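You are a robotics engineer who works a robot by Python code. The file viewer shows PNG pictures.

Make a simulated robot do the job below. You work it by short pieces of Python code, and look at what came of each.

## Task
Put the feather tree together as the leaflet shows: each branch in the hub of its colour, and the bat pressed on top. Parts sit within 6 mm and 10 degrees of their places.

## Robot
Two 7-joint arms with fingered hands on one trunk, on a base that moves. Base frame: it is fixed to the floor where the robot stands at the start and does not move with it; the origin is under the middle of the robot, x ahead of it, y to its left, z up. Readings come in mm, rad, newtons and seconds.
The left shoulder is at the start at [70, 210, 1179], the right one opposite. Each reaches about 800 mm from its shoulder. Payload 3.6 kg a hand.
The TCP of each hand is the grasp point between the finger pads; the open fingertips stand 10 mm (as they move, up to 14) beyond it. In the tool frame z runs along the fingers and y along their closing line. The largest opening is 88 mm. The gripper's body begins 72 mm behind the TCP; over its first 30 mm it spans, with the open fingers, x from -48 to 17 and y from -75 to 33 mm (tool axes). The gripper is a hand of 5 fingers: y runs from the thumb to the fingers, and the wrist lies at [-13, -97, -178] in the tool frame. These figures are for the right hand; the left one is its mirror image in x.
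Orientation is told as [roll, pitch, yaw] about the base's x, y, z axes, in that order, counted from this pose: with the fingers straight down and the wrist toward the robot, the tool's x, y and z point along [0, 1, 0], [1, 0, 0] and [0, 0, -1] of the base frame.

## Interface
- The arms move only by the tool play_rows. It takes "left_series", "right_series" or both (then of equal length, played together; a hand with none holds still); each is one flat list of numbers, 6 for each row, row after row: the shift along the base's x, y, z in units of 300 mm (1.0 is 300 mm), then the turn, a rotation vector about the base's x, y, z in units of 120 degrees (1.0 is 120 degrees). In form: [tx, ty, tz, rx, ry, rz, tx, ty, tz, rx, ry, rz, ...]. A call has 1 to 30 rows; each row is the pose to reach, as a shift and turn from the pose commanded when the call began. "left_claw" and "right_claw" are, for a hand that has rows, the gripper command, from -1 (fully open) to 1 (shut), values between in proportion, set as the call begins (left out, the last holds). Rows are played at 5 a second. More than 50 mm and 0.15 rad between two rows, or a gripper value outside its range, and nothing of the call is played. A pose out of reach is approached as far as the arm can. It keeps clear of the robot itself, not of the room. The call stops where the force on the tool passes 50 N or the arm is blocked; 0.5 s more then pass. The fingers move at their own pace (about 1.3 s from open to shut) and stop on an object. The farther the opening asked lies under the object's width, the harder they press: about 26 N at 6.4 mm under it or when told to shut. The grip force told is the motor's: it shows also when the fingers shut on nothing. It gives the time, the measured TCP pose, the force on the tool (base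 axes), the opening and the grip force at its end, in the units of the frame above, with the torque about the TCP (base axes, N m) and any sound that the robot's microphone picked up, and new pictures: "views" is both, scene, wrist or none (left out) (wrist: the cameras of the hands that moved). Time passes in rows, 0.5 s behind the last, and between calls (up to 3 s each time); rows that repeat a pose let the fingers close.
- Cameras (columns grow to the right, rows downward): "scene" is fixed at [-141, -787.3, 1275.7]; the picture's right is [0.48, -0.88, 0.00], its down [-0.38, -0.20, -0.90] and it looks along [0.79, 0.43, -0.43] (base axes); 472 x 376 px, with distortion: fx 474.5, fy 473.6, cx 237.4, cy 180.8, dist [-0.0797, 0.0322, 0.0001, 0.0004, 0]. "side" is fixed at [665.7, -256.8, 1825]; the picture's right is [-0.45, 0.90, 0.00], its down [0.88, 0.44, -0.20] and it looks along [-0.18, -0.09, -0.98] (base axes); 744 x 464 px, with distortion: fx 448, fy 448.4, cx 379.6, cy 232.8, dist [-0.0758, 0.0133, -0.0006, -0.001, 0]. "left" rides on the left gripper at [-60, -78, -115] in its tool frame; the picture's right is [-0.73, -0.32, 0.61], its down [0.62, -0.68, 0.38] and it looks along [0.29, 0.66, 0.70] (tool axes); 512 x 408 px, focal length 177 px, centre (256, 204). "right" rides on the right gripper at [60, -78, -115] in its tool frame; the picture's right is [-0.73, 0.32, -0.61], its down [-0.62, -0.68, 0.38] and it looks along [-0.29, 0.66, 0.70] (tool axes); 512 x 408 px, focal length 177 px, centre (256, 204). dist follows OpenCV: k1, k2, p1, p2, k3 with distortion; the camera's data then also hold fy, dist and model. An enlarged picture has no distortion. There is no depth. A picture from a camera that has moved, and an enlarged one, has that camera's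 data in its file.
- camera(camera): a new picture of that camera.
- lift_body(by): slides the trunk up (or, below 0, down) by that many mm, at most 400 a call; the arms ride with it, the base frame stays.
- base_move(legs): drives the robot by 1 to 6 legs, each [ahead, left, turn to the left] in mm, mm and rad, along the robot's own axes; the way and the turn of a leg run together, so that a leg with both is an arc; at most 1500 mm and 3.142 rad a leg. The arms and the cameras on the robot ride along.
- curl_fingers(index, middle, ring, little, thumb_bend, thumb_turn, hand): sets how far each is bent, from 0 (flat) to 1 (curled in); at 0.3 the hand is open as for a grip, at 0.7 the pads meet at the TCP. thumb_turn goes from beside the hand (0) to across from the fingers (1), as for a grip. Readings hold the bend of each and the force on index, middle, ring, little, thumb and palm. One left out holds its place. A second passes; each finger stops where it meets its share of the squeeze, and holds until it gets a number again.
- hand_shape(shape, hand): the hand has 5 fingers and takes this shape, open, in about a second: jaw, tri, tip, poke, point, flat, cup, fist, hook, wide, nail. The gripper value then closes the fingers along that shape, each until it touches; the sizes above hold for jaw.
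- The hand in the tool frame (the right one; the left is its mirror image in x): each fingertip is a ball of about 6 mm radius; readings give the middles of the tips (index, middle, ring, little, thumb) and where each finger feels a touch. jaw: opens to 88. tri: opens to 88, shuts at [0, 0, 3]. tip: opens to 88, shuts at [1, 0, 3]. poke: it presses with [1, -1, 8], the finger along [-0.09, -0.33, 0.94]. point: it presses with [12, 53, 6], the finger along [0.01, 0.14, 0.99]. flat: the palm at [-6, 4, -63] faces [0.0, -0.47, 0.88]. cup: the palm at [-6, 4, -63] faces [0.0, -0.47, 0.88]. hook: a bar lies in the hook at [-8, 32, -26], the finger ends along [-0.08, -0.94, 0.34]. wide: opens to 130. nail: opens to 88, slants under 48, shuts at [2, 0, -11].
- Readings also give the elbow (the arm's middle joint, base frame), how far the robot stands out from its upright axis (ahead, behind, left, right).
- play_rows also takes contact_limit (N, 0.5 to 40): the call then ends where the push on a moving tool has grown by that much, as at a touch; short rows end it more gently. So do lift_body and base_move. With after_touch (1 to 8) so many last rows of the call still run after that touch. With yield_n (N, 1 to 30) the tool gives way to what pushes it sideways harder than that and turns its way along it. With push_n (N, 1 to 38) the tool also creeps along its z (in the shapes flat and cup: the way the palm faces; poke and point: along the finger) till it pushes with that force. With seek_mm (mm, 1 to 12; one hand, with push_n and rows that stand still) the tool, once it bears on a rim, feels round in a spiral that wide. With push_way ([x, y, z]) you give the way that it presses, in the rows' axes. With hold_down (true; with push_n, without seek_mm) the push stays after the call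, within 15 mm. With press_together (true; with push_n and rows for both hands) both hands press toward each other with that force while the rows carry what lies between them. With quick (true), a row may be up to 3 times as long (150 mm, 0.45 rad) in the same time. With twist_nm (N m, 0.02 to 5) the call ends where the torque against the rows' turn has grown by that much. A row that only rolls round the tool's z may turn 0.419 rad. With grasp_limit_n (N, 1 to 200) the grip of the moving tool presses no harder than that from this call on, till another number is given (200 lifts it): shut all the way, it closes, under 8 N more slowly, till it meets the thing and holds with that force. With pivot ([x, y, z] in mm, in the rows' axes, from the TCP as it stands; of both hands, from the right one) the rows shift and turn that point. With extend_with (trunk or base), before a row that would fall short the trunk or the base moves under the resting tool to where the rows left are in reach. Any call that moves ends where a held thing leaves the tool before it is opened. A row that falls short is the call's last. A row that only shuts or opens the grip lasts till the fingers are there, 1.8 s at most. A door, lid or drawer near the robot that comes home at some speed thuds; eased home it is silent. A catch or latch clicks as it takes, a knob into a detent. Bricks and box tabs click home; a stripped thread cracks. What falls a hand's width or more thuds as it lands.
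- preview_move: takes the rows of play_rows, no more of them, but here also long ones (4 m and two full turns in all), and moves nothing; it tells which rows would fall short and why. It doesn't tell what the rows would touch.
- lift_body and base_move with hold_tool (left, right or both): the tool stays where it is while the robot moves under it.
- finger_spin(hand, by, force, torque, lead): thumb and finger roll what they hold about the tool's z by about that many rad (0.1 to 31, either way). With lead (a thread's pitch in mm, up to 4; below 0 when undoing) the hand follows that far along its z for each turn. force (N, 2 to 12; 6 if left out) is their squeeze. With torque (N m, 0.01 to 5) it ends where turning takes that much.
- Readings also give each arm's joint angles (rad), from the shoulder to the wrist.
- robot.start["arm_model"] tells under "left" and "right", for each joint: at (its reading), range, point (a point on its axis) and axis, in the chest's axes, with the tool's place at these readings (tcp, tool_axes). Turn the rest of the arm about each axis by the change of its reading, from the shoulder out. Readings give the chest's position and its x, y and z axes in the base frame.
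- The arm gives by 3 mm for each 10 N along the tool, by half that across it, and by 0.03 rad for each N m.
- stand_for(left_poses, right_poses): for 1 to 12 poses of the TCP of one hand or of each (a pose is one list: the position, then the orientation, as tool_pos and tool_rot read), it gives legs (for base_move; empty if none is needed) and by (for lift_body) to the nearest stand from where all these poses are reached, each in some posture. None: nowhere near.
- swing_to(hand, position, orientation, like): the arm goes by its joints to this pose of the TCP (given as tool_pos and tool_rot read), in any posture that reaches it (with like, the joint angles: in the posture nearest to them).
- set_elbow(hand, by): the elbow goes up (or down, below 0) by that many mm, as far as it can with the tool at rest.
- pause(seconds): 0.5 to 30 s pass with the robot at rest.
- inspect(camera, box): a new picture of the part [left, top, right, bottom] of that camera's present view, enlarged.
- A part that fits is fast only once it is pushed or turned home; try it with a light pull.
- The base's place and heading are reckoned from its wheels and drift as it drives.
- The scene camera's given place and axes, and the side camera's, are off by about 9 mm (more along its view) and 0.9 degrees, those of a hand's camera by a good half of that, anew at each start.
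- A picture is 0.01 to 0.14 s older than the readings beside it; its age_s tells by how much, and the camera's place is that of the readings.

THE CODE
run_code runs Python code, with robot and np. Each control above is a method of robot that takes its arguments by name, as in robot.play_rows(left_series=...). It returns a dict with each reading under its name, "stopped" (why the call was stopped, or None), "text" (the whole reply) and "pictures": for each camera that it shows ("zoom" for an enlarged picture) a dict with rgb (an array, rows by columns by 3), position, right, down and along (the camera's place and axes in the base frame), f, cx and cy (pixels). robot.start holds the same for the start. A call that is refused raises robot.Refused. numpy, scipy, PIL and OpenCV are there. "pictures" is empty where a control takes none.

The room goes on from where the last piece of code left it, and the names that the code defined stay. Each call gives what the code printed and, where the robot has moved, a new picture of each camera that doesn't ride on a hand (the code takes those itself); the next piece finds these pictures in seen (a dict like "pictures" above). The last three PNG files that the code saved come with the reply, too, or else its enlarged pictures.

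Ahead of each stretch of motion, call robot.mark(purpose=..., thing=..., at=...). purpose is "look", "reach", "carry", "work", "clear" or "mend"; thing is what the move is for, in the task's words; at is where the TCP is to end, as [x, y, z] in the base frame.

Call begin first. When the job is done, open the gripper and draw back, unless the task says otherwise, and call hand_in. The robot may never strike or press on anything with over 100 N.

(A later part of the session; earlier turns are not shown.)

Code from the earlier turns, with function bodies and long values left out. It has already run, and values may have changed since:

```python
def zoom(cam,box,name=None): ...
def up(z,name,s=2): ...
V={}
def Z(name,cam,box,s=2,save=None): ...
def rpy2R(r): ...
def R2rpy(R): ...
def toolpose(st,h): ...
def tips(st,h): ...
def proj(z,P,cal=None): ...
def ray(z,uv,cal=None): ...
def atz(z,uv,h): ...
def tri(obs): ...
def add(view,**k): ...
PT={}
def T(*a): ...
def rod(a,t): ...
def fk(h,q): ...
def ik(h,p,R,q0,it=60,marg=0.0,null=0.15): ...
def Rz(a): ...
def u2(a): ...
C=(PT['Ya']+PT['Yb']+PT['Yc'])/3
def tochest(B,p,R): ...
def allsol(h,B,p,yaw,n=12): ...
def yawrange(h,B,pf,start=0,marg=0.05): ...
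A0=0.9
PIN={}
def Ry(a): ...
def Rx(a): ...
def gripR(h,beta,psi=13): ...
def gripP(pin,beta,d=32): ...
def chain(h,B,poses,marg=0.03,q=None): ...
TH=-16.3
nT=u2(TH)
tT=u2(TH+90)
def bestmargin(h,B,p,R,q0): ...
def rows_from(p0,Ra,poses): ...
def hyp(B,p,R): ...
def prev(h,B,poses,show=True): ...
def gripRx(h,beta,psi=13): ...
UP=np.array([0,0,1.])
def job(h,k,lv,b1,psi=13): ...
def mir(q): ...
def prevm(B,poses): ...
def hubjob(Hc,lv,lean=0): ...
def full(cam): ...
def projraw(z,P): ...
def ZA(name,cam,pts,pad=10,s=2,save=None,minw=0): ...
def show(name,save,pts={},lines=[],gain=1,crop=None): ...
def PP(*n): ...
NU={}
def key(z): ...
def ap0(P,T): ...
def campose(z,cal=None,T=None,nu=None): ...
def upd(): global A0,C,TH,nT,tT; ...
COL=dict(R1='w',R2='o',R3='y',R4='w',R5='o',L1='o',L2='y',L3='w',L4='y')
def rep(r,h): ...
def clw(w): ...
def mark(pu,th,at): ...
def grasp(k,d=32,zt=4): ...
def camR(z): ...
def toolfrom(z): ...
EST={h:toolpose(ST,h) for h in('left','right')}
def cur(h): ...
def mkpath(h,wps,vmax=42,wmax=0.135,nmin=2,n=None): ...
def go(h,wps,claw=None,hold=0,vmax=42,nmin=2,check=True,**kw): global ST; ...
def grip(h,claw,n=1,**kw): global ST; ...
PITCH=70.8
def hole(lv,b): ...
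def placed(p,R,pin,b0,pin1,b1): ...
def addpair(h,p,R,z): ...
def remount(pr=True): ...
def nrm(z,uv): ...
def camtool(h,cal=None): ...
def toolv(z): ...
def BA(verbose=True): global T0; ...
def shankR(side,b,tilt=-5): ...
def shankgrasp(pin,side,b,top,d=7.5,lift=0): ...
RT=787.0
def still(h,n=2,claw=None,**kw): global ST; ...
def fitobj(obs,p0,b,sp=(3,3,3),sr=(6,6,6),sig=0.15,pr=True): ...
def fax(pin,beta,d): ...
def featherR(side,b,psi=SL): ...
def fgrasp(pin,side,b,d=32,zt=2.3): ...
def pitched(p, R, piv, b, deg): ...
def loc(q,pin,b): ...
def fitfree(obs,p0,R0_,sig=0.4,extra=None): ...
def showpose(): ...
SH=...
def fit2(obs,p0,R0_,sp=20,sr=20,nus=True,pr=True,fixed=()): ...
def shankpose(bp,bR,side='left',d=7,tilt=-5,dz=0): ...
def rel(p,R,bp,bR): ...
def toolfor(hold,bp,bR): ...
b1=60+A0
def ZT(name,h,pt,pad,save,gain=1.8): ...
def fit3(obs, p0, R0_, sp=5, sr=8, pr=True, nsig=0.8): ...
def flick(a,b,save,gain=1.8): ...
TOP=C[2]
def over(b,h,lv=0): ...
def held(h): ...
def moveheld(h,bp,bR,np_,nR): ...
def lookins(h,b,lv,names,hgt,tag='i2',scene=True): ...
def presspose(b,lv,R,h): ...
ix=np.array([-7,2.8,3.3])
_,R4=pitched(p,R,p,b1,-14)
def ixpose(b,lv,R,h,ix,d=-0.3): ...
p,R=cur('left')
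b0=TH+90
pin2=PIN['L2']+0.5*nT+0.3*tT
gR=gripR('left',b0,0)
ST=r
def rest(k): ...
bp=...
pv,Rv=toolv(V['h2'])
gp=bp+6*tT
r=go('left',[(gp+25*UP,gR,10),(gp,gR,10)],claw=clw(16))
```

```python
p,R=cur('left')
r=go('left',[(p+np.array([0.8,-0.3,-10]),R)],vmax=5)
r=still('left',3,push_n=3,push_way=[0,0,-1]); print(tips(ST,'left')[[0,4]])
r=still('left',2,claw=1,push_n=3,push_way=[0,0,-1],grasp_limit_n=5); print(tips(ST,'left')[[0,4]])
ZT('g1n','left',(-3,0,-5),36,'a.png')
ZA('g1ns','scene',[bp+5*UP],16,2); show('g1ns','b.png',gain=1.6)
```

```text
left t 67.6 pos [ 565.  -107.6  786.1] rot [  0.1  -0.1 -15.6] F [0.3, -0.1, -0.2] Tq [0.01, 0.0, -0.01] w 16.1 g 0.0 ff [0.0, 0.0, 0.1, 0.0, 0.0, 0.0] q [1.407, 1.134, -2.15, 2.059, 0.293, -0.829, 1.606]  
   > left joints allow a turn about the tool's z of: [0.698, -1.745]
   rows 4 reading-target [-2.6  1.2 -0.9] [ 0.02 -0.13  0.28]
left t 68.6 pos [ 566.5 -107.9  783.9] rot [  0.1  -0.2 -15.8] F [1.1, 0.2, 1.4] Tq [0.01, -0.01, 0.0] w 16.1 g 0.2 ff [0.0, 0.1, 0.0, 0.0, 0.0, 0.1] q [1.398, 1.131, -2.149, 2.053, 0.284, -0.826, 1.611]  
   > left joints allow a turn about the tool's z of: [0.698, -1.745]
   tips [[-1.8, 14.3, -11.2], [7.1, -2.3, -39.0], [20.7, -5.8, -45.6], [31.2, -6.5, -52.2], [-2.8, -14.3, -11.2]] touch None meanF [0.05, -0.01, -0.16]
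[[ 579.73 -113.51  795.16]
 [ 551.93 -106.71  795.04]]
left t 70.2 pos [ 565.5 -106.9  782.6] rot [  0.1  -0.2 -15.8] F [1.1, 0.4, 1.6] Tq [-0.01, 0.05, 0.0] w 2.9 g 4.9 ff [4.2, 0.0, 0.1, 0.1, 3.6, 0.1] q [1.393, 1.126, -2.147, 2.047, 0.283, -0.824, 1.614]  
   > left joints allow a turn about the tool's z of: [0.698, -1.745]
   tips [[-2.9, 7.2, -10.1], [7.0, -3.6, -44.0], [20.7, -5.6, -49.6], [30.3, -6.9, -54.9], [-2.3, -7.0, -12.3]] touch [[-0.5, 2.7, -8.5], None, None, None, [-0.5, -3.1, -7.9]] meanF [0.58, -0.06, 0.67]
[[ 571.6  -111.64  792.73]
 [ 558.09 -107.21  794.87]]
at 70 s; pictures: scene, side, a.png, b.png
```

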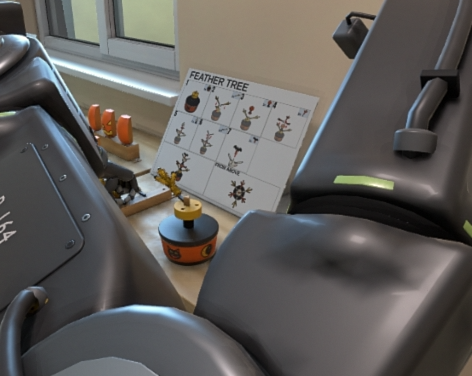

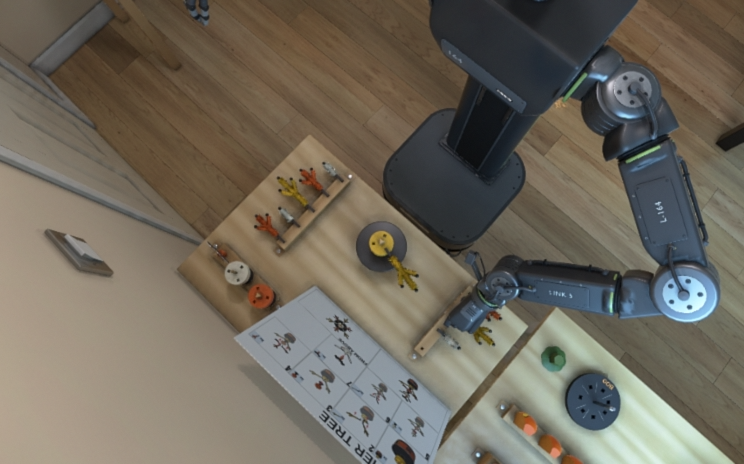

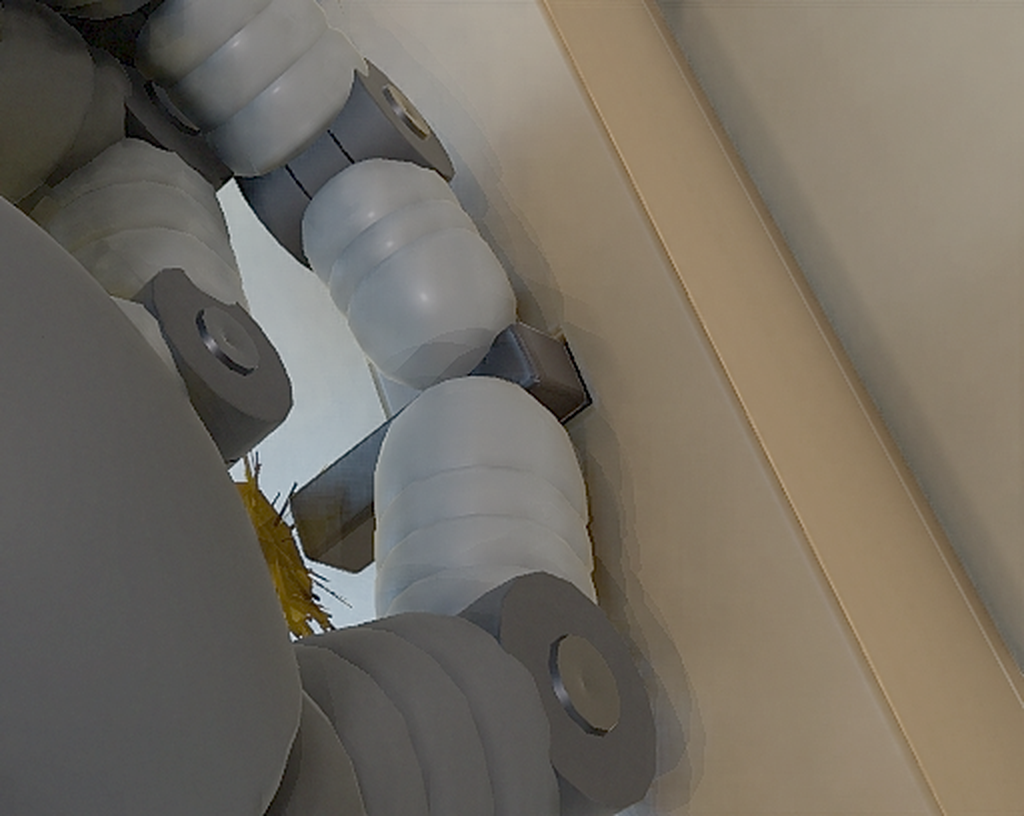

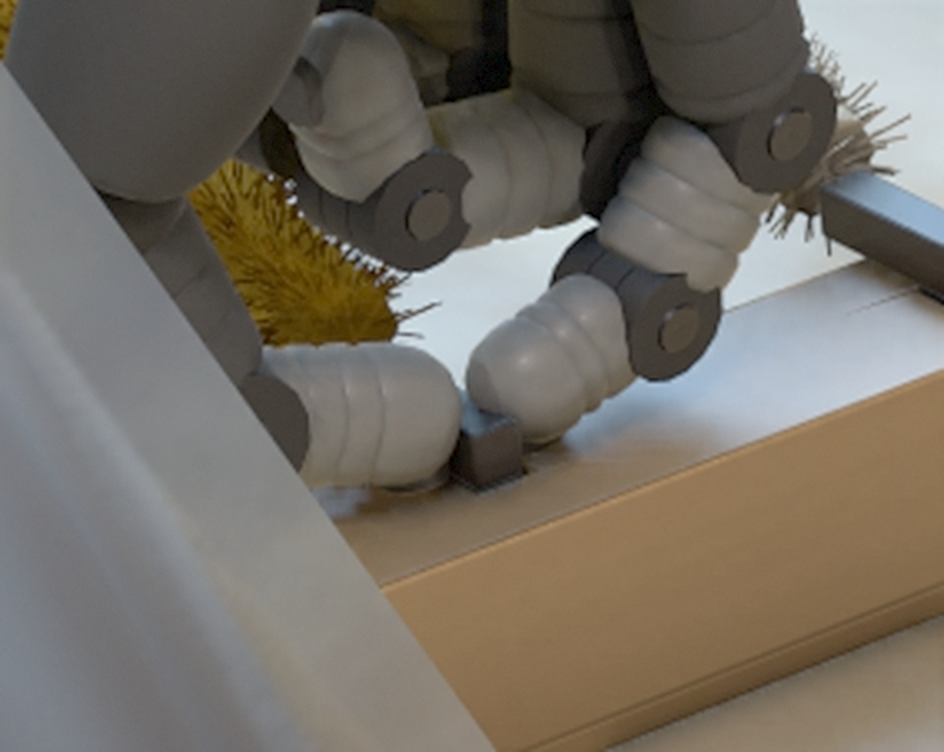

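```python
EST['left']=(toolpose(ST,'left')[0],cur('left')[1]); p,R=cur('left')
Rn=R@Rx(-3); pn=p+R@[0,0,-11]-Rn@[0,0,-11]
mark('mend','yellow branch',pn)
r=go('left',[(pn,Rn)],claw=clw(14),nmin=2)
r=still('left',5,push_n=3,push_way=[0,0,-1]); print(tips(ST,'left')[[0,4]])
ZA('g1ns','scene',[bp+5*UP],16,2); show('g1ns','c.png',gain=1.6)
r=still('left',2,claw=1,push_n=3,push_way=[0,0,-1],grasp_limit_n=5); print(tips(ST,'left')[[0,4]])
ZT('g1n','left',(-3,0,-5),36,'a.png')
ZA('g1ns','scene',[bp+5*UP],16,2); show('g1ns','b.png',gain=1.6)
```

```text
left t 71.3 pos [ 565.4 -107.3  782.4] rot [ -0.1  -3.3 -15.8] F [-0.4, 0.0, 0.0] Tq [0.0, 0.02, 0.03] w 12.0 g 0.1 ff [0.0, 0.0, 0.1, 0.1, 0.0, 0.0] q [1.351, 1.141, -2.128, 2.061, 0.171, -0.836, 1.677]  
   > left joints allow a turn about the tool's z of: [0.698, -1.571]
   rows 2 reading-target [-0.7 -0.2 -0.2] [-0.14 -0.3   0.16]
left t 72.4 pos [ 565.  -108.6  781.9] rot [ -0.1  -3.3 -15.8] F [-0.9, -0.3, 4.9] Tq [-0.01, 0.07, 0.02] w 15.0 g 0.0 ff [0.5, 0.0, 0.0, 0.1, 3.7, 0.0] q [1.346, 1.14, -2.126, 2.059, 0.166, -0.834, 1.681]  
   > left joints allow a turn about the tool's z of: [0.698, -1.571]
   tips [[-2.0, 12.9, -10.0], [6.9, -3.5, -40.1], [20.7, -5.3, -46.2], [30.5, -7.5, -51.8], [-2.5, -13.3, -11.9]] touch [[-5.5, 10.0, -3.7], None, None, None, [-0.6, -13.9, -6.8]] meanF [-0.11, 0.11, 1.63]
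[[ 576.3  -113.85  792.63]
 [ 550.88 -107.2   793.01]]
left t 73.5 pos [ 565.4 -108.4  782. ] rot [ -0.1  -3.4 -15.7] F [0.8, 0.3, 2.5] Tq [-0.02, 0.02, -0.01] w 4.4 g 5.4 ff [3.0, 0.0, 0.0, 0.0, 1.5, 0.0] q [1.346, 1.14, -2.126, 2.058, 0.166, -0.834, 1.679]  
   > left joints allow a turn about the tool's z of: [0.698, -1.571]
   tips [[-3.2, 7.9, -9.3], [6.9, -3.5, -40.1], [20.7, -5.3, -46.2], [30.5, -7.5, -51.8], [-1.7, -8.0, -12.9]] touch [[-4.3, 4.1, -7.0], None, None, None, [-1.7, -4.6, -9.3]] meanF [-0.31, -0.23, 3.74]
[[ 571.6  -113.46  791.75]
 [ 556.52 -107.66  794.41]]
at 73 s; pictures: scene, side, c.png, a.png, b.png
```

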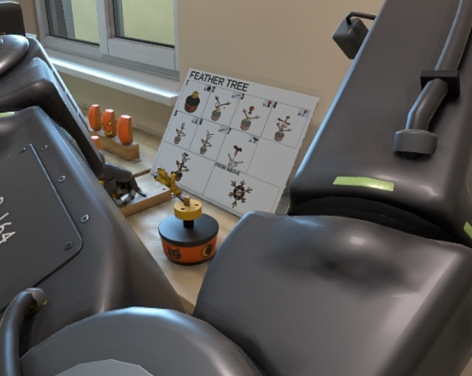

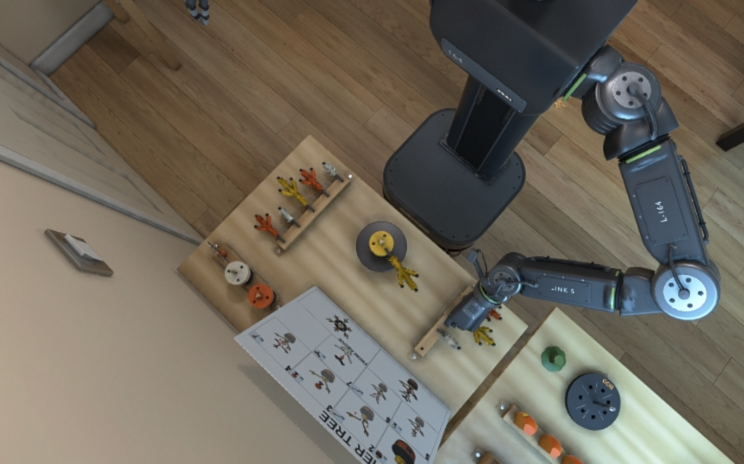

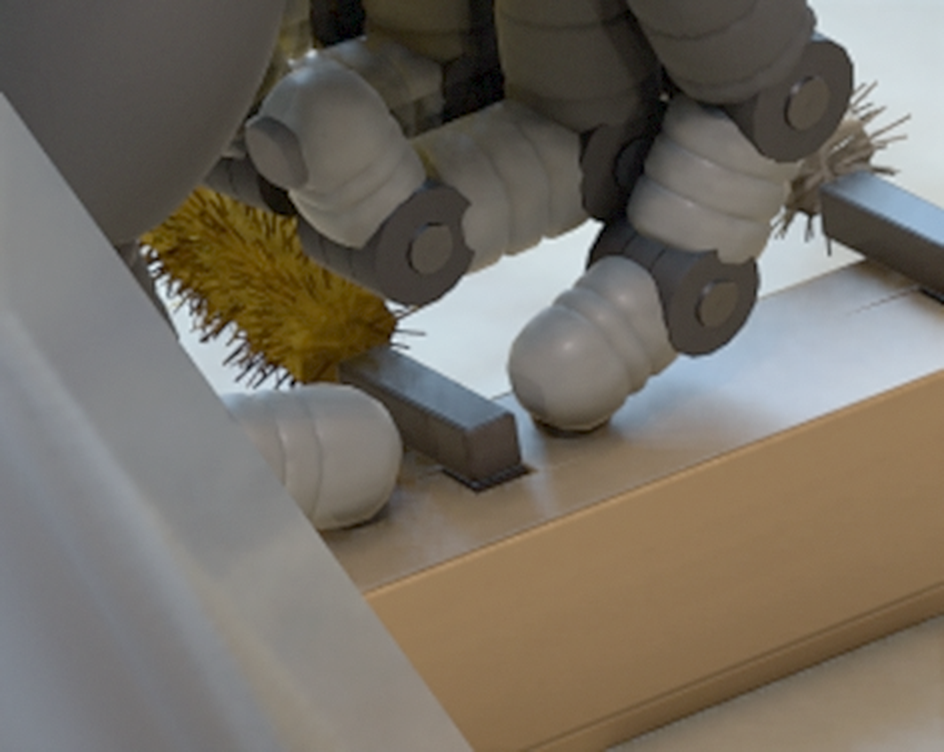

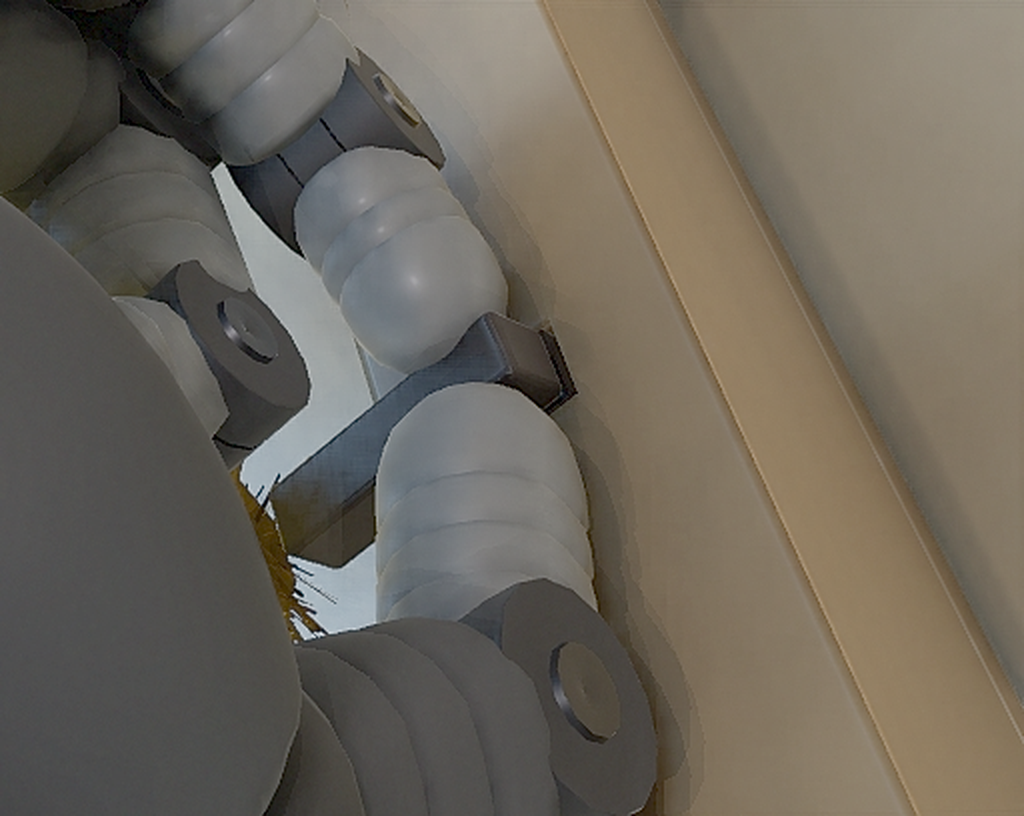

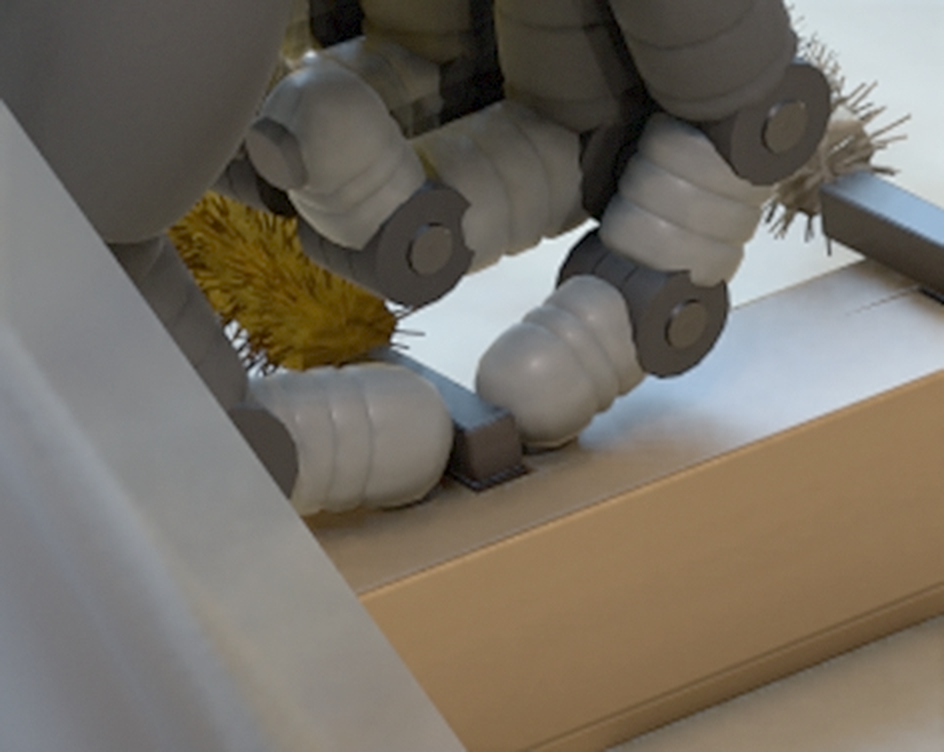

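```python
EST['left']=(toolpose(ST,'left')[0],cur('left')[1]); p,R=cur('left')
mark('carry','yellow branch',C+20*u2(-60+A0))
r=go('left',[(p+8.5*UP,R)],nmin=3,hold=1)
print(r['left_fingertips'],r.get('left_touch'),tips(ST,'left')[[0,4]])
ZT('g1n','left',(-3,0,-5),36,'a.png')
ZA('g1ns','scene',[bp+5*UP],16,2); show('g1ns','b.png',gain=1.6)
```

```text
left t 74.9 pos [ 567.3 -108.1  788.3] rot [  0.   -3.3 -15.9] F [0.9, -0.2, 1.0] Tq [-0.01, 0.0, -0.02] w 1.4 g 4.7 ff [3.5, 0.0, 0.1, 0.0, 2.8, 0.1] q [1.365, 1.155, -2.122, 2.077, 0.19, -0.841, 1.656]  
   > left joints allow a turn about the tool's z of: [0.698, -1.571]
   rows 4 reading-target [ 1.9  0.3 -2.2] [-0.07 -0.26  0.05]
[[-3.9, 6.7, -9.3], [6.7, -1.7, -48.0], [21.3, -5.6, -52.1], [31.3, -5.3, -57.6], [-1.7, -8.0, -12.9]] [[-0.3, 2.5, -5.1], None, None, None, [0.8, -3.1, -5.7]] [[ 572.16 -113.54  797.97]
 [ 558.45 -107.35  800.72]]
at 75 s; pictures: scene, side, a.png, b.png
```

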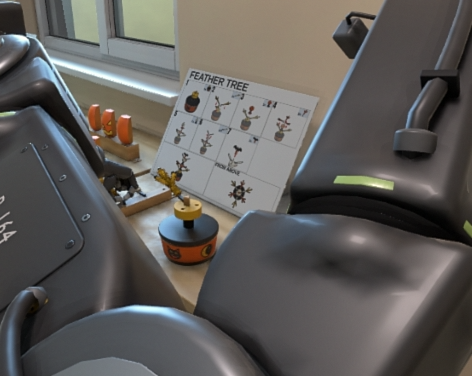

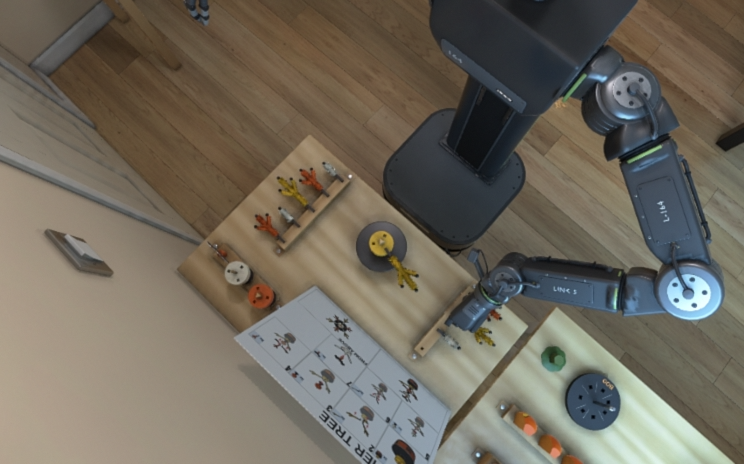

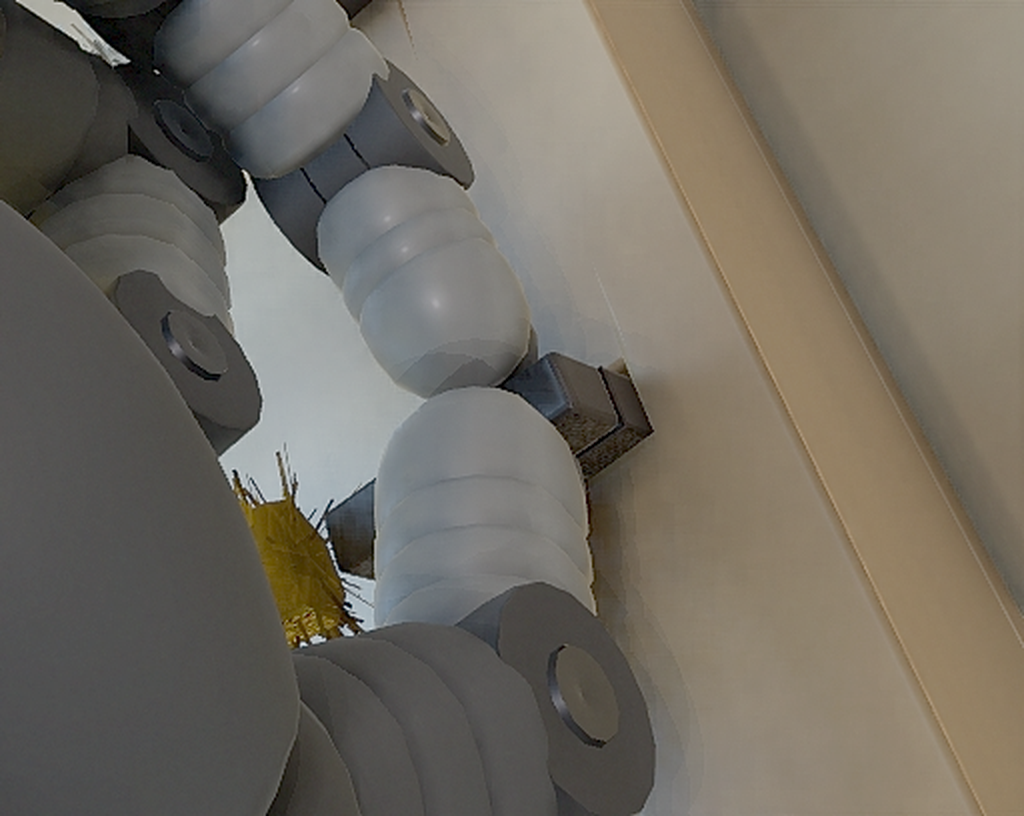

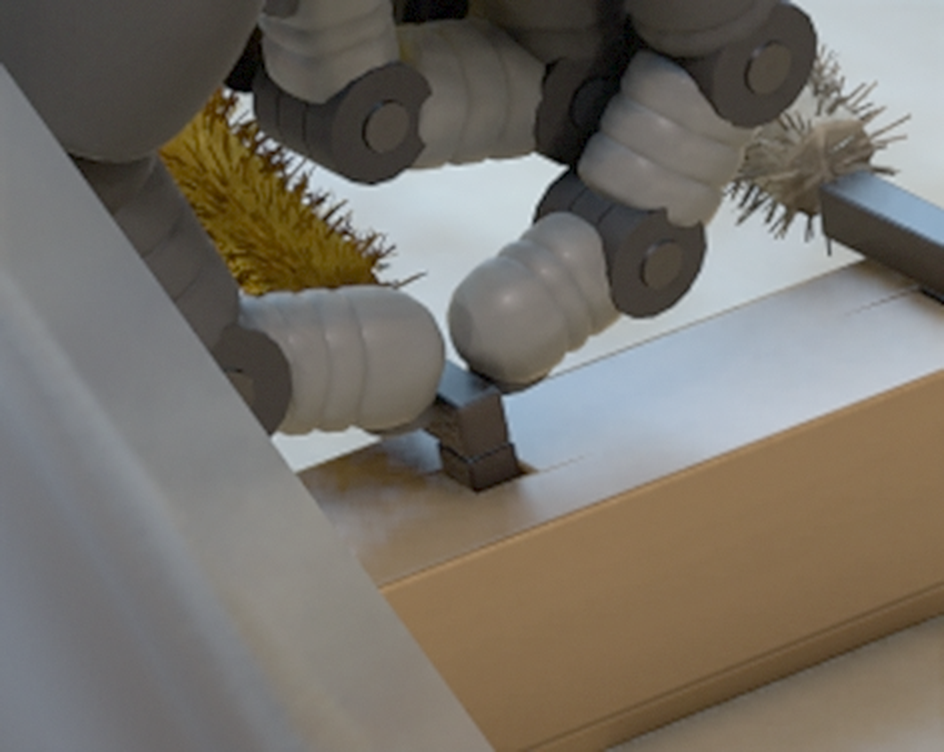

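```python
p,R=cur('left')
r=go('left',[(p+7*UP,R)],nmin=3,hold=2)
print(r['left_fingertips'],r.get('left_touch'),tips(ST,'left')[[0,4]],r.get('left_mean force'))
ZT('g1n','left',(-3,0,-5),36,'a.png')
ZA('g1ns','scene',[bp+5*UP],16,2); show('g1ns','b.png',gain=1.6)
```

```text
left t 76.4 pos [ 565.5 -108.   794.7] rot [  0.   -3.3 -15.9] F [-0.2, 0.3, 0.6] Tq [0.01, -0.01, 0.01] w 0.2 g 4.8 ff [0.0, 0.0, 0.0, 0.0, 0.0, 0.0] q [1.377, 1.168, -2.119, 2.096, 0.208, -0.85, 1.639] STOP stopped in row 5 (left hand): the held thing left the tool; the commanded pose is now the measured one
   > left joints allow a turn about the tool's z of: [0.698, -1.571]
   > stopped in row 5 (left hand): the held thing left the tool; the commanded pose is now the measured one
   rows 5 reading-target [ 0.1  0.4 -2.8] [-0.07 -0.26  0.05]
[[-2.4, 4.9, -10.6], [6.7, -1.7, -48.0], [21.3, -5.6, -52.1], [31.3, -5.3, -57.6], [-1.5, -5.1, -11.8]] None [[ 568.97 -111.48  805.56]
 [ 559.55 -107.87  806.19]] [-0.64, 0.12, 0.55]
at 76 s; pictures: scene, side, a.png, b.png
```

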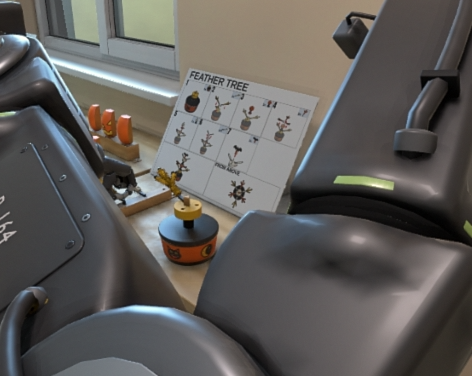

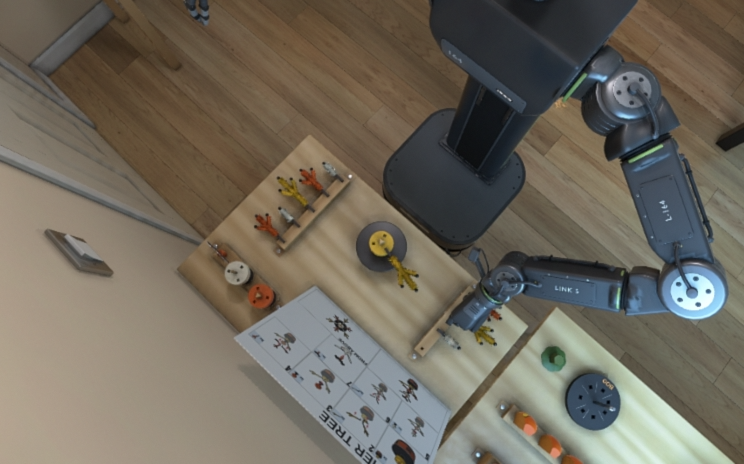

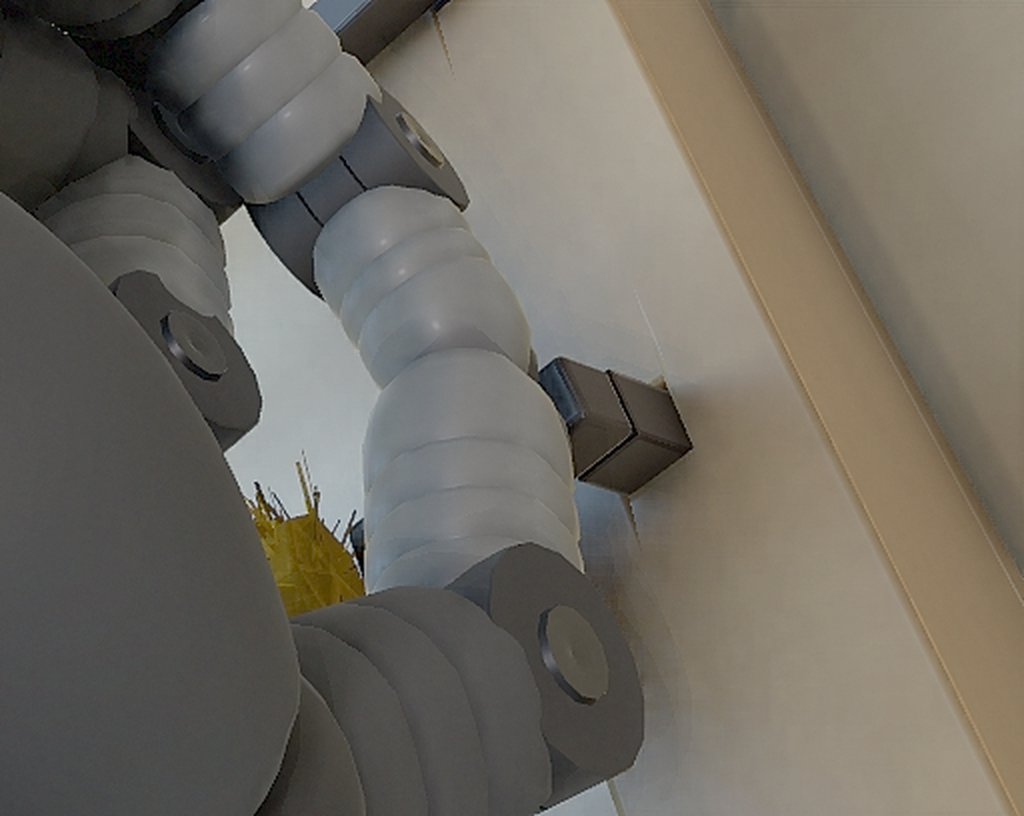

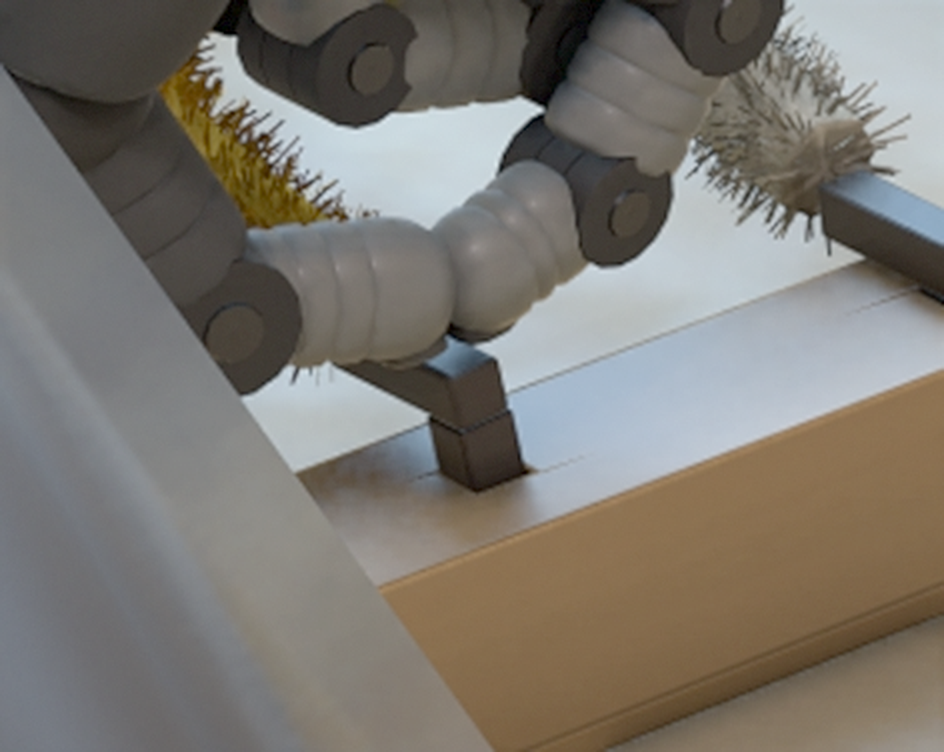

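```python
EST['left']=(toolpose(ST,'left')[0],cur('left')[1]); p,R=cur('left')
mark('mend','yellow branch',pin2+7*tT+[0,0,7])
Rs=gripR('left',b0,0)@Rx(-5)
r=go('left',[(p+np.array([0.5,1,25]),Rs)],vmax=14)
r=robot.hand_shape(shape='tri',hand='left'); ST=r; rep(r,'left')
ZA('h2','left',[PIN['L2']+10*tT+5*UP,PIN['L3']],14,2); show('h2','a.png',gain=1.5)
ZA('h2s','scene',[bp+5*UP],16,2); show('h2s','b.png',gain=1.6)
ZA('h2t','side',PP('L2t','L2f','L2n','L3t','L1t'),10,1); show('h2t','c.png',{k:PT[k] for k in('L2t','L2f','L2n')},gain=1.2)
```

```text
left t 77.3 pos [ 567.2 -106.   818.5] rot [  0.1  -4.8 -15.8] F [0.0, 0.3, 0.1] Tq [0.0, -0.02, 0.02] w 0.2 g 5.1 ff [0.0, 0.1, 0.0, 0.1, 0.0, 0.0] q [1.414, 1.218, -2.1, 2.159, 0.232, -0.873, 1.595]  
   > left joints allow a turn about the tool's z of: [0.698, -1.571]
   rows 2 reading-target [ 1.2  1.  -1.2] [0.11 0.16 0.11]
left t 78.2 pos [ 567.2 -106.   818.6] rot [  0.1  -4.8 -15.8] F [0.0, -0.7, 0.4] Tq [0.05, -0.01, -0.03] w 81.5 g 0.1 ff [0.0, 0.0, 0.1, 0.0, 0.0, 0.0] q [1.414, 1.218, -2.1, 2.159, 0.232, -0.873, 1.595]
at 80 s; pictures: scene, side, a.png, b.png, c.png
```

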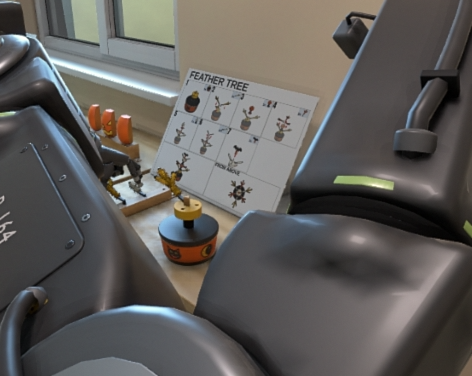

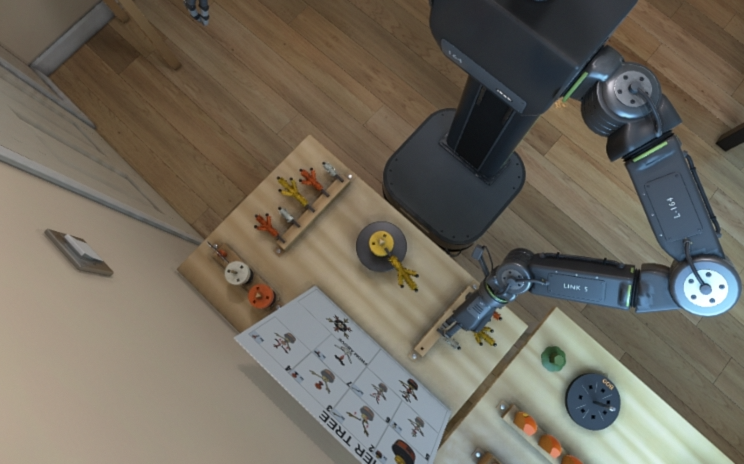

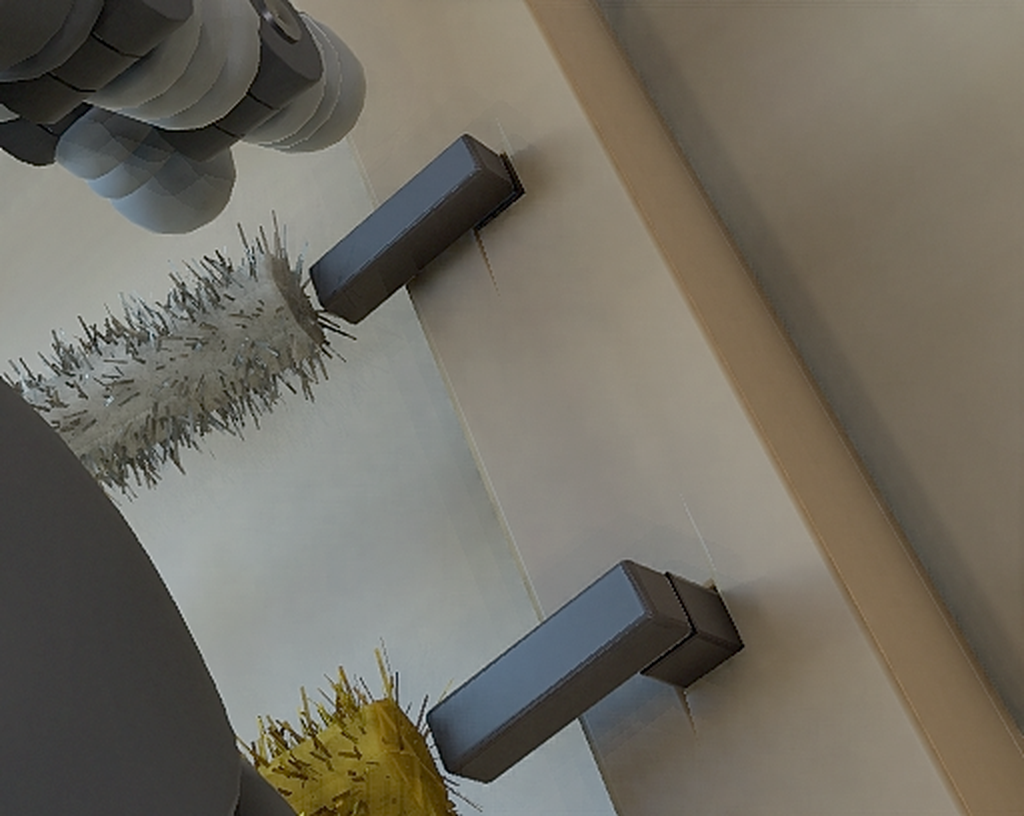

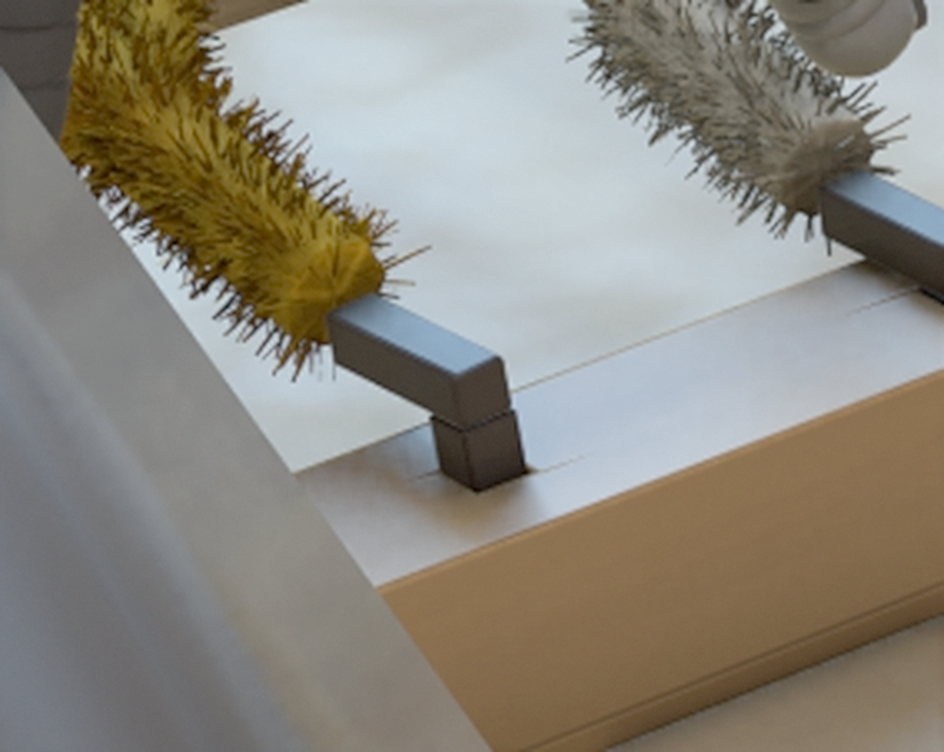

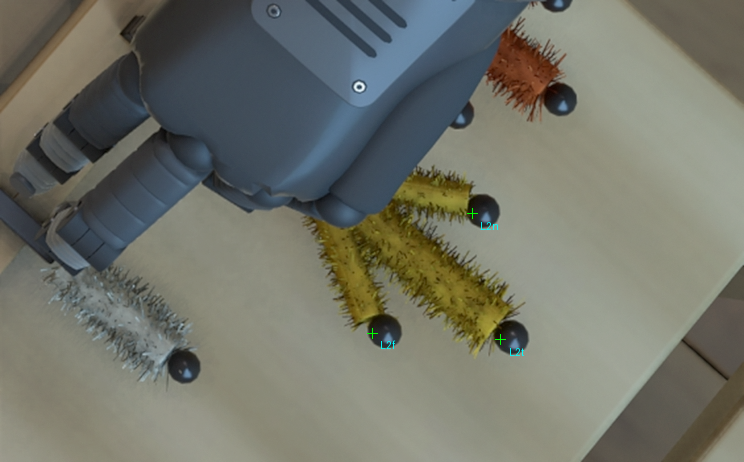

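```python
for k in COL:
    b=TH+(90 if k[0]=='L' else -90); s=1 if k[0]=='L' else -1
    c0=np.r_[(PIN[k]+0.3*u2(b))[:2],RT]
    for nm,m in(('hi',(-3.2,3.2*s,0)),('ho',(3.2,3.2*s,0)),('hif',(-3.2,-3.2*s,0)),('hof',(3.2,-3.2*s,0))): PT[k+nm]=c0+Rz(b)@m
for k in('L2t','L2f','L2n','L4t','L4f','L4n'): PT[k+'_0']=PT[k]
bp,bR=fit2([('h2','L3hi',(524,190),.3),('h2','L3ho',(477,232),.3),('h2','L2hi',(745,645),.3),('h2','L2ho',(683,690),.3),('h2','tr',(625,559)),('h2','tl',(648,612)),('h2','fr',(426,715)),('h2','fl',(447,771)),('h2','jr',(667,573)),('h2','jl',(695,633)),('h2','jol',(641,674)),('h2','bfl',(490,783)),
 ('h2s','tr',(500,356)),('h2s','tl',(455,375)),('h2s','jr',(513,410)),('h2s','jl',(465,431)),('h2s','jol',(430,416)),('h2s','fl',(327,315)),('h2s','fr',(375,293)),('h2t','t',(511,337),.5),('h2t','l',(483,211),.5),('h2t','r',(384,331),.5)],*rest('L2'))
print(loc(bp,PIN['L2'],b0))
pv,Rv=toolv(V['h2']); print(pv,toolpose(ST,'left')[0],cur('left')[0])
EST['left']=(pv,cur('left')[1])
gp,gR=shankpose(bp,bR,tilt=-4,dz=0.3); print(gp,np.degrees(R2rpy(gR)),[gp+gR@np.array(q) for q in[(0,-12,1.8),(-7,12,3),(7,12,3)]])
```

```text
origin [ 564.36 -113.55  796.7 ] yaw,pitch(tip down),roll [74.28  3.22 -1.65] sd [0.19 0.15 0.16 0.99 0.38 0.27] 
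  res/sig [-0.1  1.3 -0.5  0.3  0.4  1.3  0.3  0.7  0.6  0.1  1.5  0.3  0.5  0.2  0.1 -0.4 -0.7  0.5 -1.  -1.2  0.1 -2.  -0.9 -0.1  0.4  1.5  0.1  1.3 -1.
 -0.6 -1.1 -1.1  0.5 -1.5  0.  -0.2 -1.2  1.6  0.5  0.5  0.1  0.2  0.1  0.5]
[0.76 0.64 6.08]
[ 567.14 -106.85  818.18] [ 567.2 -106.   818.6] [ 566.  -107.   819.7]
[ 566.08 -106.64  798.7 ] [ -3.23  -5.64 -15.4 ] [array([ 554.71, -103.61,  795.73]), array([ 575.94, -116.78,  797.29]), array([ 579.73, -103.32,  796.5 ])]
at 80 s; pictures: none, as the robot has not moved
```

```python
r=go('left',[(gp+12*UP,gR,3),(gp,gR,5)],claw=clw(14))
ZT('n3','left',(-5,0,8),36,'a.png')
ZA('n4','scene',[bp],16,2); show('n4','b.png',gain=1.6)
pv,Rv=toolv(V['n3']); p,R=toolpose(ST,'left'); ft=np.array(ST['left_fingertips'])
for i in(0,1,4): print(bR.T@(pv+Rv@ft[i]-bp),bR.T@(p+R@ft[i]-bp),proj(V['n4'],(p+pv)/2+R@ft[i]))
```

```text
left t 84.4 pos [ 563.5 -106.8  800. ] rot [ -3.1  -5.8 -15.5] F [0.1, 0.3, -0.6] Tq [0.01, -0.02, 0.0] w 15.2 g 0.0 ff [0.0, 0.0, 0.0, 0.0, 0.0, 0.0] q [1.333, 1.22, -2.084, 2.117, 0.124, -0.799, 1.691]  
   > left joints allow a turn about the tool's z of: [0.698, -1.571]
   rows 7 reading-target [-2.6 -0.2  1.3] [ 0.1  -0.18 -0.11]
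[ 0.22 -9.99  0.31] [ -0.45 -10.8    0.56] [582.24 344.02]
[ 13.51 -10.15   1.05] [ 12.85 -10.98   1.3 ] [505.11 298.9 ]
[ 6.45 16.68  0.39] [ 5.81 15.86  0.65] [306.28 422.45]
at 84 s; pictures: scene, side, a.png, b.png
```

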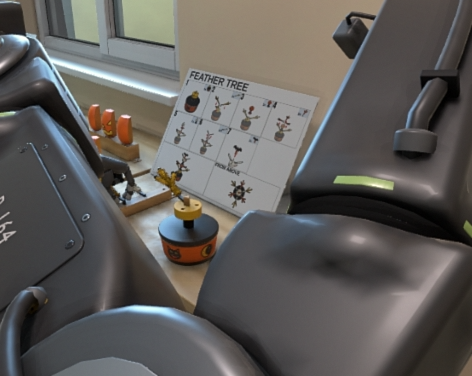

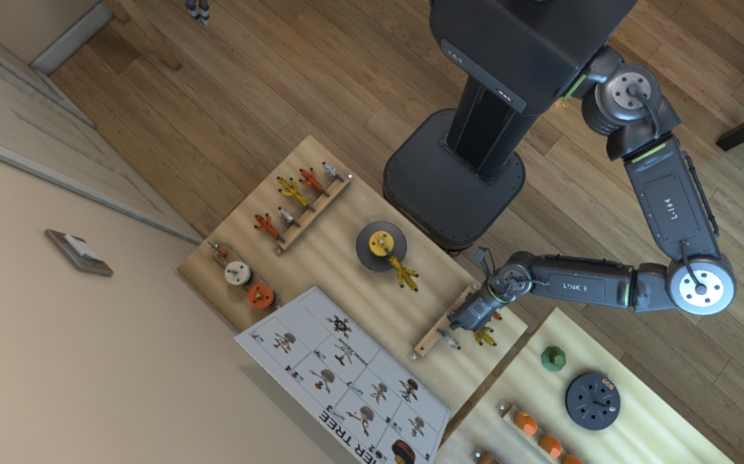

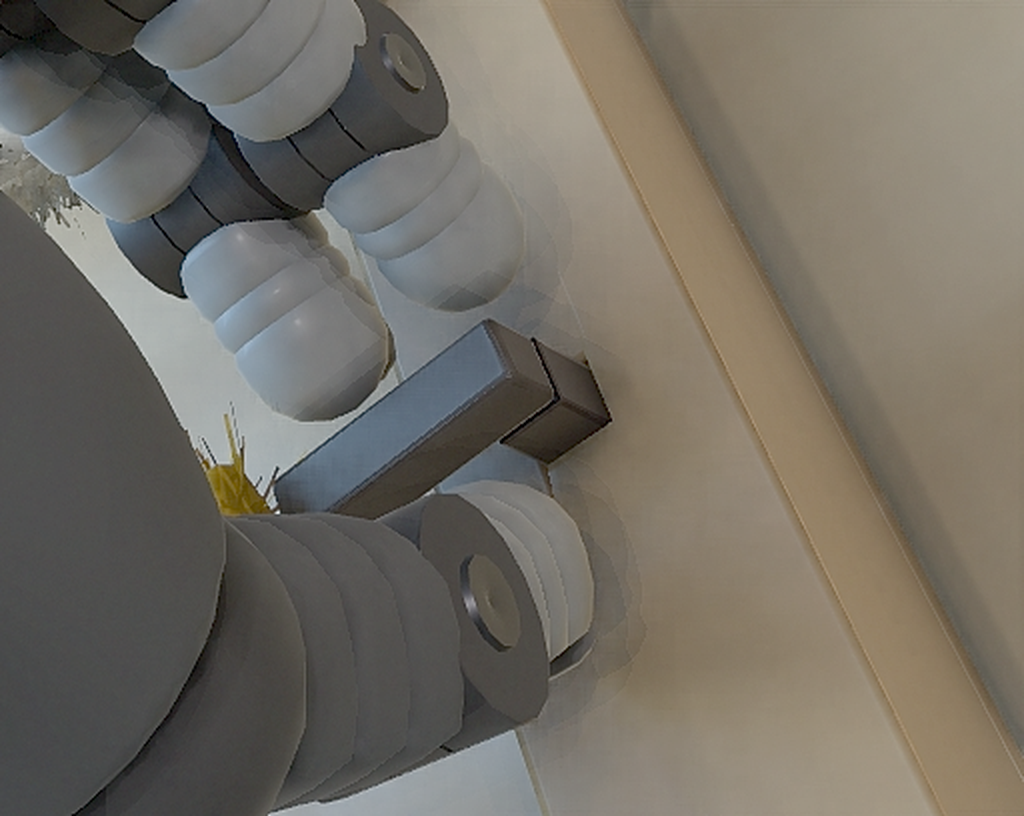

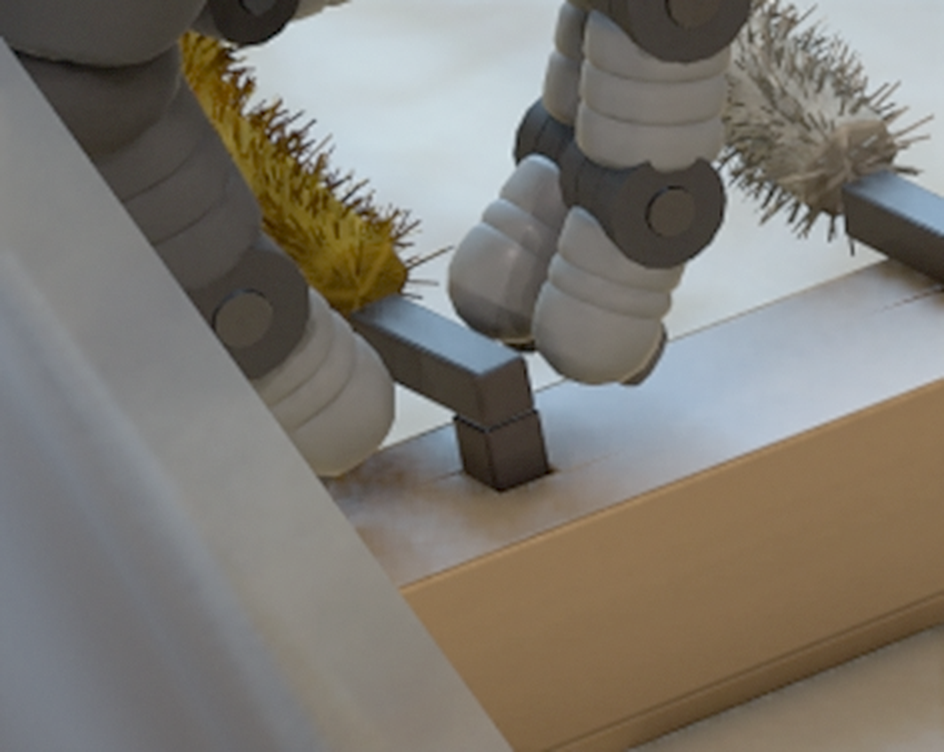

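```python
_=fit2([('n3','tr',(488,319)),('n3','tl',(508,374)),('n3','jr',(534,338)),('n3','jl',(559,397)),('n3','jol',(501,442)),('n3','fr',(274,484)),('n3','L2hi',(612,420),.3),('n3','L2ho',(549,464),.3)],bp,bR,sp=0.05,sr=0.1)
print('tool',toolv(V['n3'])[0]-gp)
for n,a,b_ in[('index',(454,240),(597,322)),('middle',(312,346),(510,278))]: print(n,bR.T@(tri([('n3',a),('n4',b_)])-bp))
pv,Rv=toolv(V['n3'])
for i in(0,1,4): q=pv+Rv@ft[i]; print(bR.T@(q-bp),proj(V['n4'],q),proj(V['n3'],q))
```

```text
origin [ 564.34 -113.53  796.69] yaw,pitch(tip down),roll [74.28  3.22 -1.65] sd [0.05 0.05 0.05 0.1  0.1  0.1 ] 
  res/sig [ 0.5 -0.2  1.3 -0.5 -1.   0.6 -1.3 -0.2 -0.1 -1.7  0.5 -0.   0.5  1.  -0.4  1.2]
tool [-1.8  -0.54  1.5 ]
index [ -2.53 -10.62   3.09]
middle [ 12.05 -10.61   3.53]
[ -0.6  -11.66   0.74] [595.83 337.91] [447.48 251.49]
[ 12.69 -11.83   1.48] [518.55 292.86] [317.61 344.49]
[ 5.64 15.    0.8 ] [320.24 416.56] [495.72 588.88]
at 84 s; pictures: none, as the robot has not moved
```

```python
print(proj(V['h2s'],PT['L2hi']),proj(V['h2s'],PT['L2hif']),proj(V['h2s'],PT['L2ho']),[proj(V['h2s'],bp+bR@SH[k]).round(0) for k in('tl','jl','jr')])
print(tri([('h2s',(478,491)),('h2',(745,645))]),PT['L2hi'])
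print(V['h2s']['f'],V['n4']['f'],V['k3']['f'],proj(V['k3'],PT['L3hi']),proj(V['k3'],PT['L4hi']))
print(NU[key(V['h2'])],NU[key(V['n3'])])
```

```text
[474.63 497.34] [532.02 475.44] [437.04 475.03] [array([455., 378.]), array([463., 429.]), array([511., 409.])]
[ 560.94 -116.71  787.68] [ 560.89 -116.37  787.  ]
5532.0 5532.0 4721.7 [388.62 555.67] [771.22 410.51]
[ 1.03 -0.63  0.89 -0.    0.   -0.  ] [-0.13 -1.66  0.65  0.   -0.    0.  ]
at 84 s; pictures: none, as the robot has not moved
```

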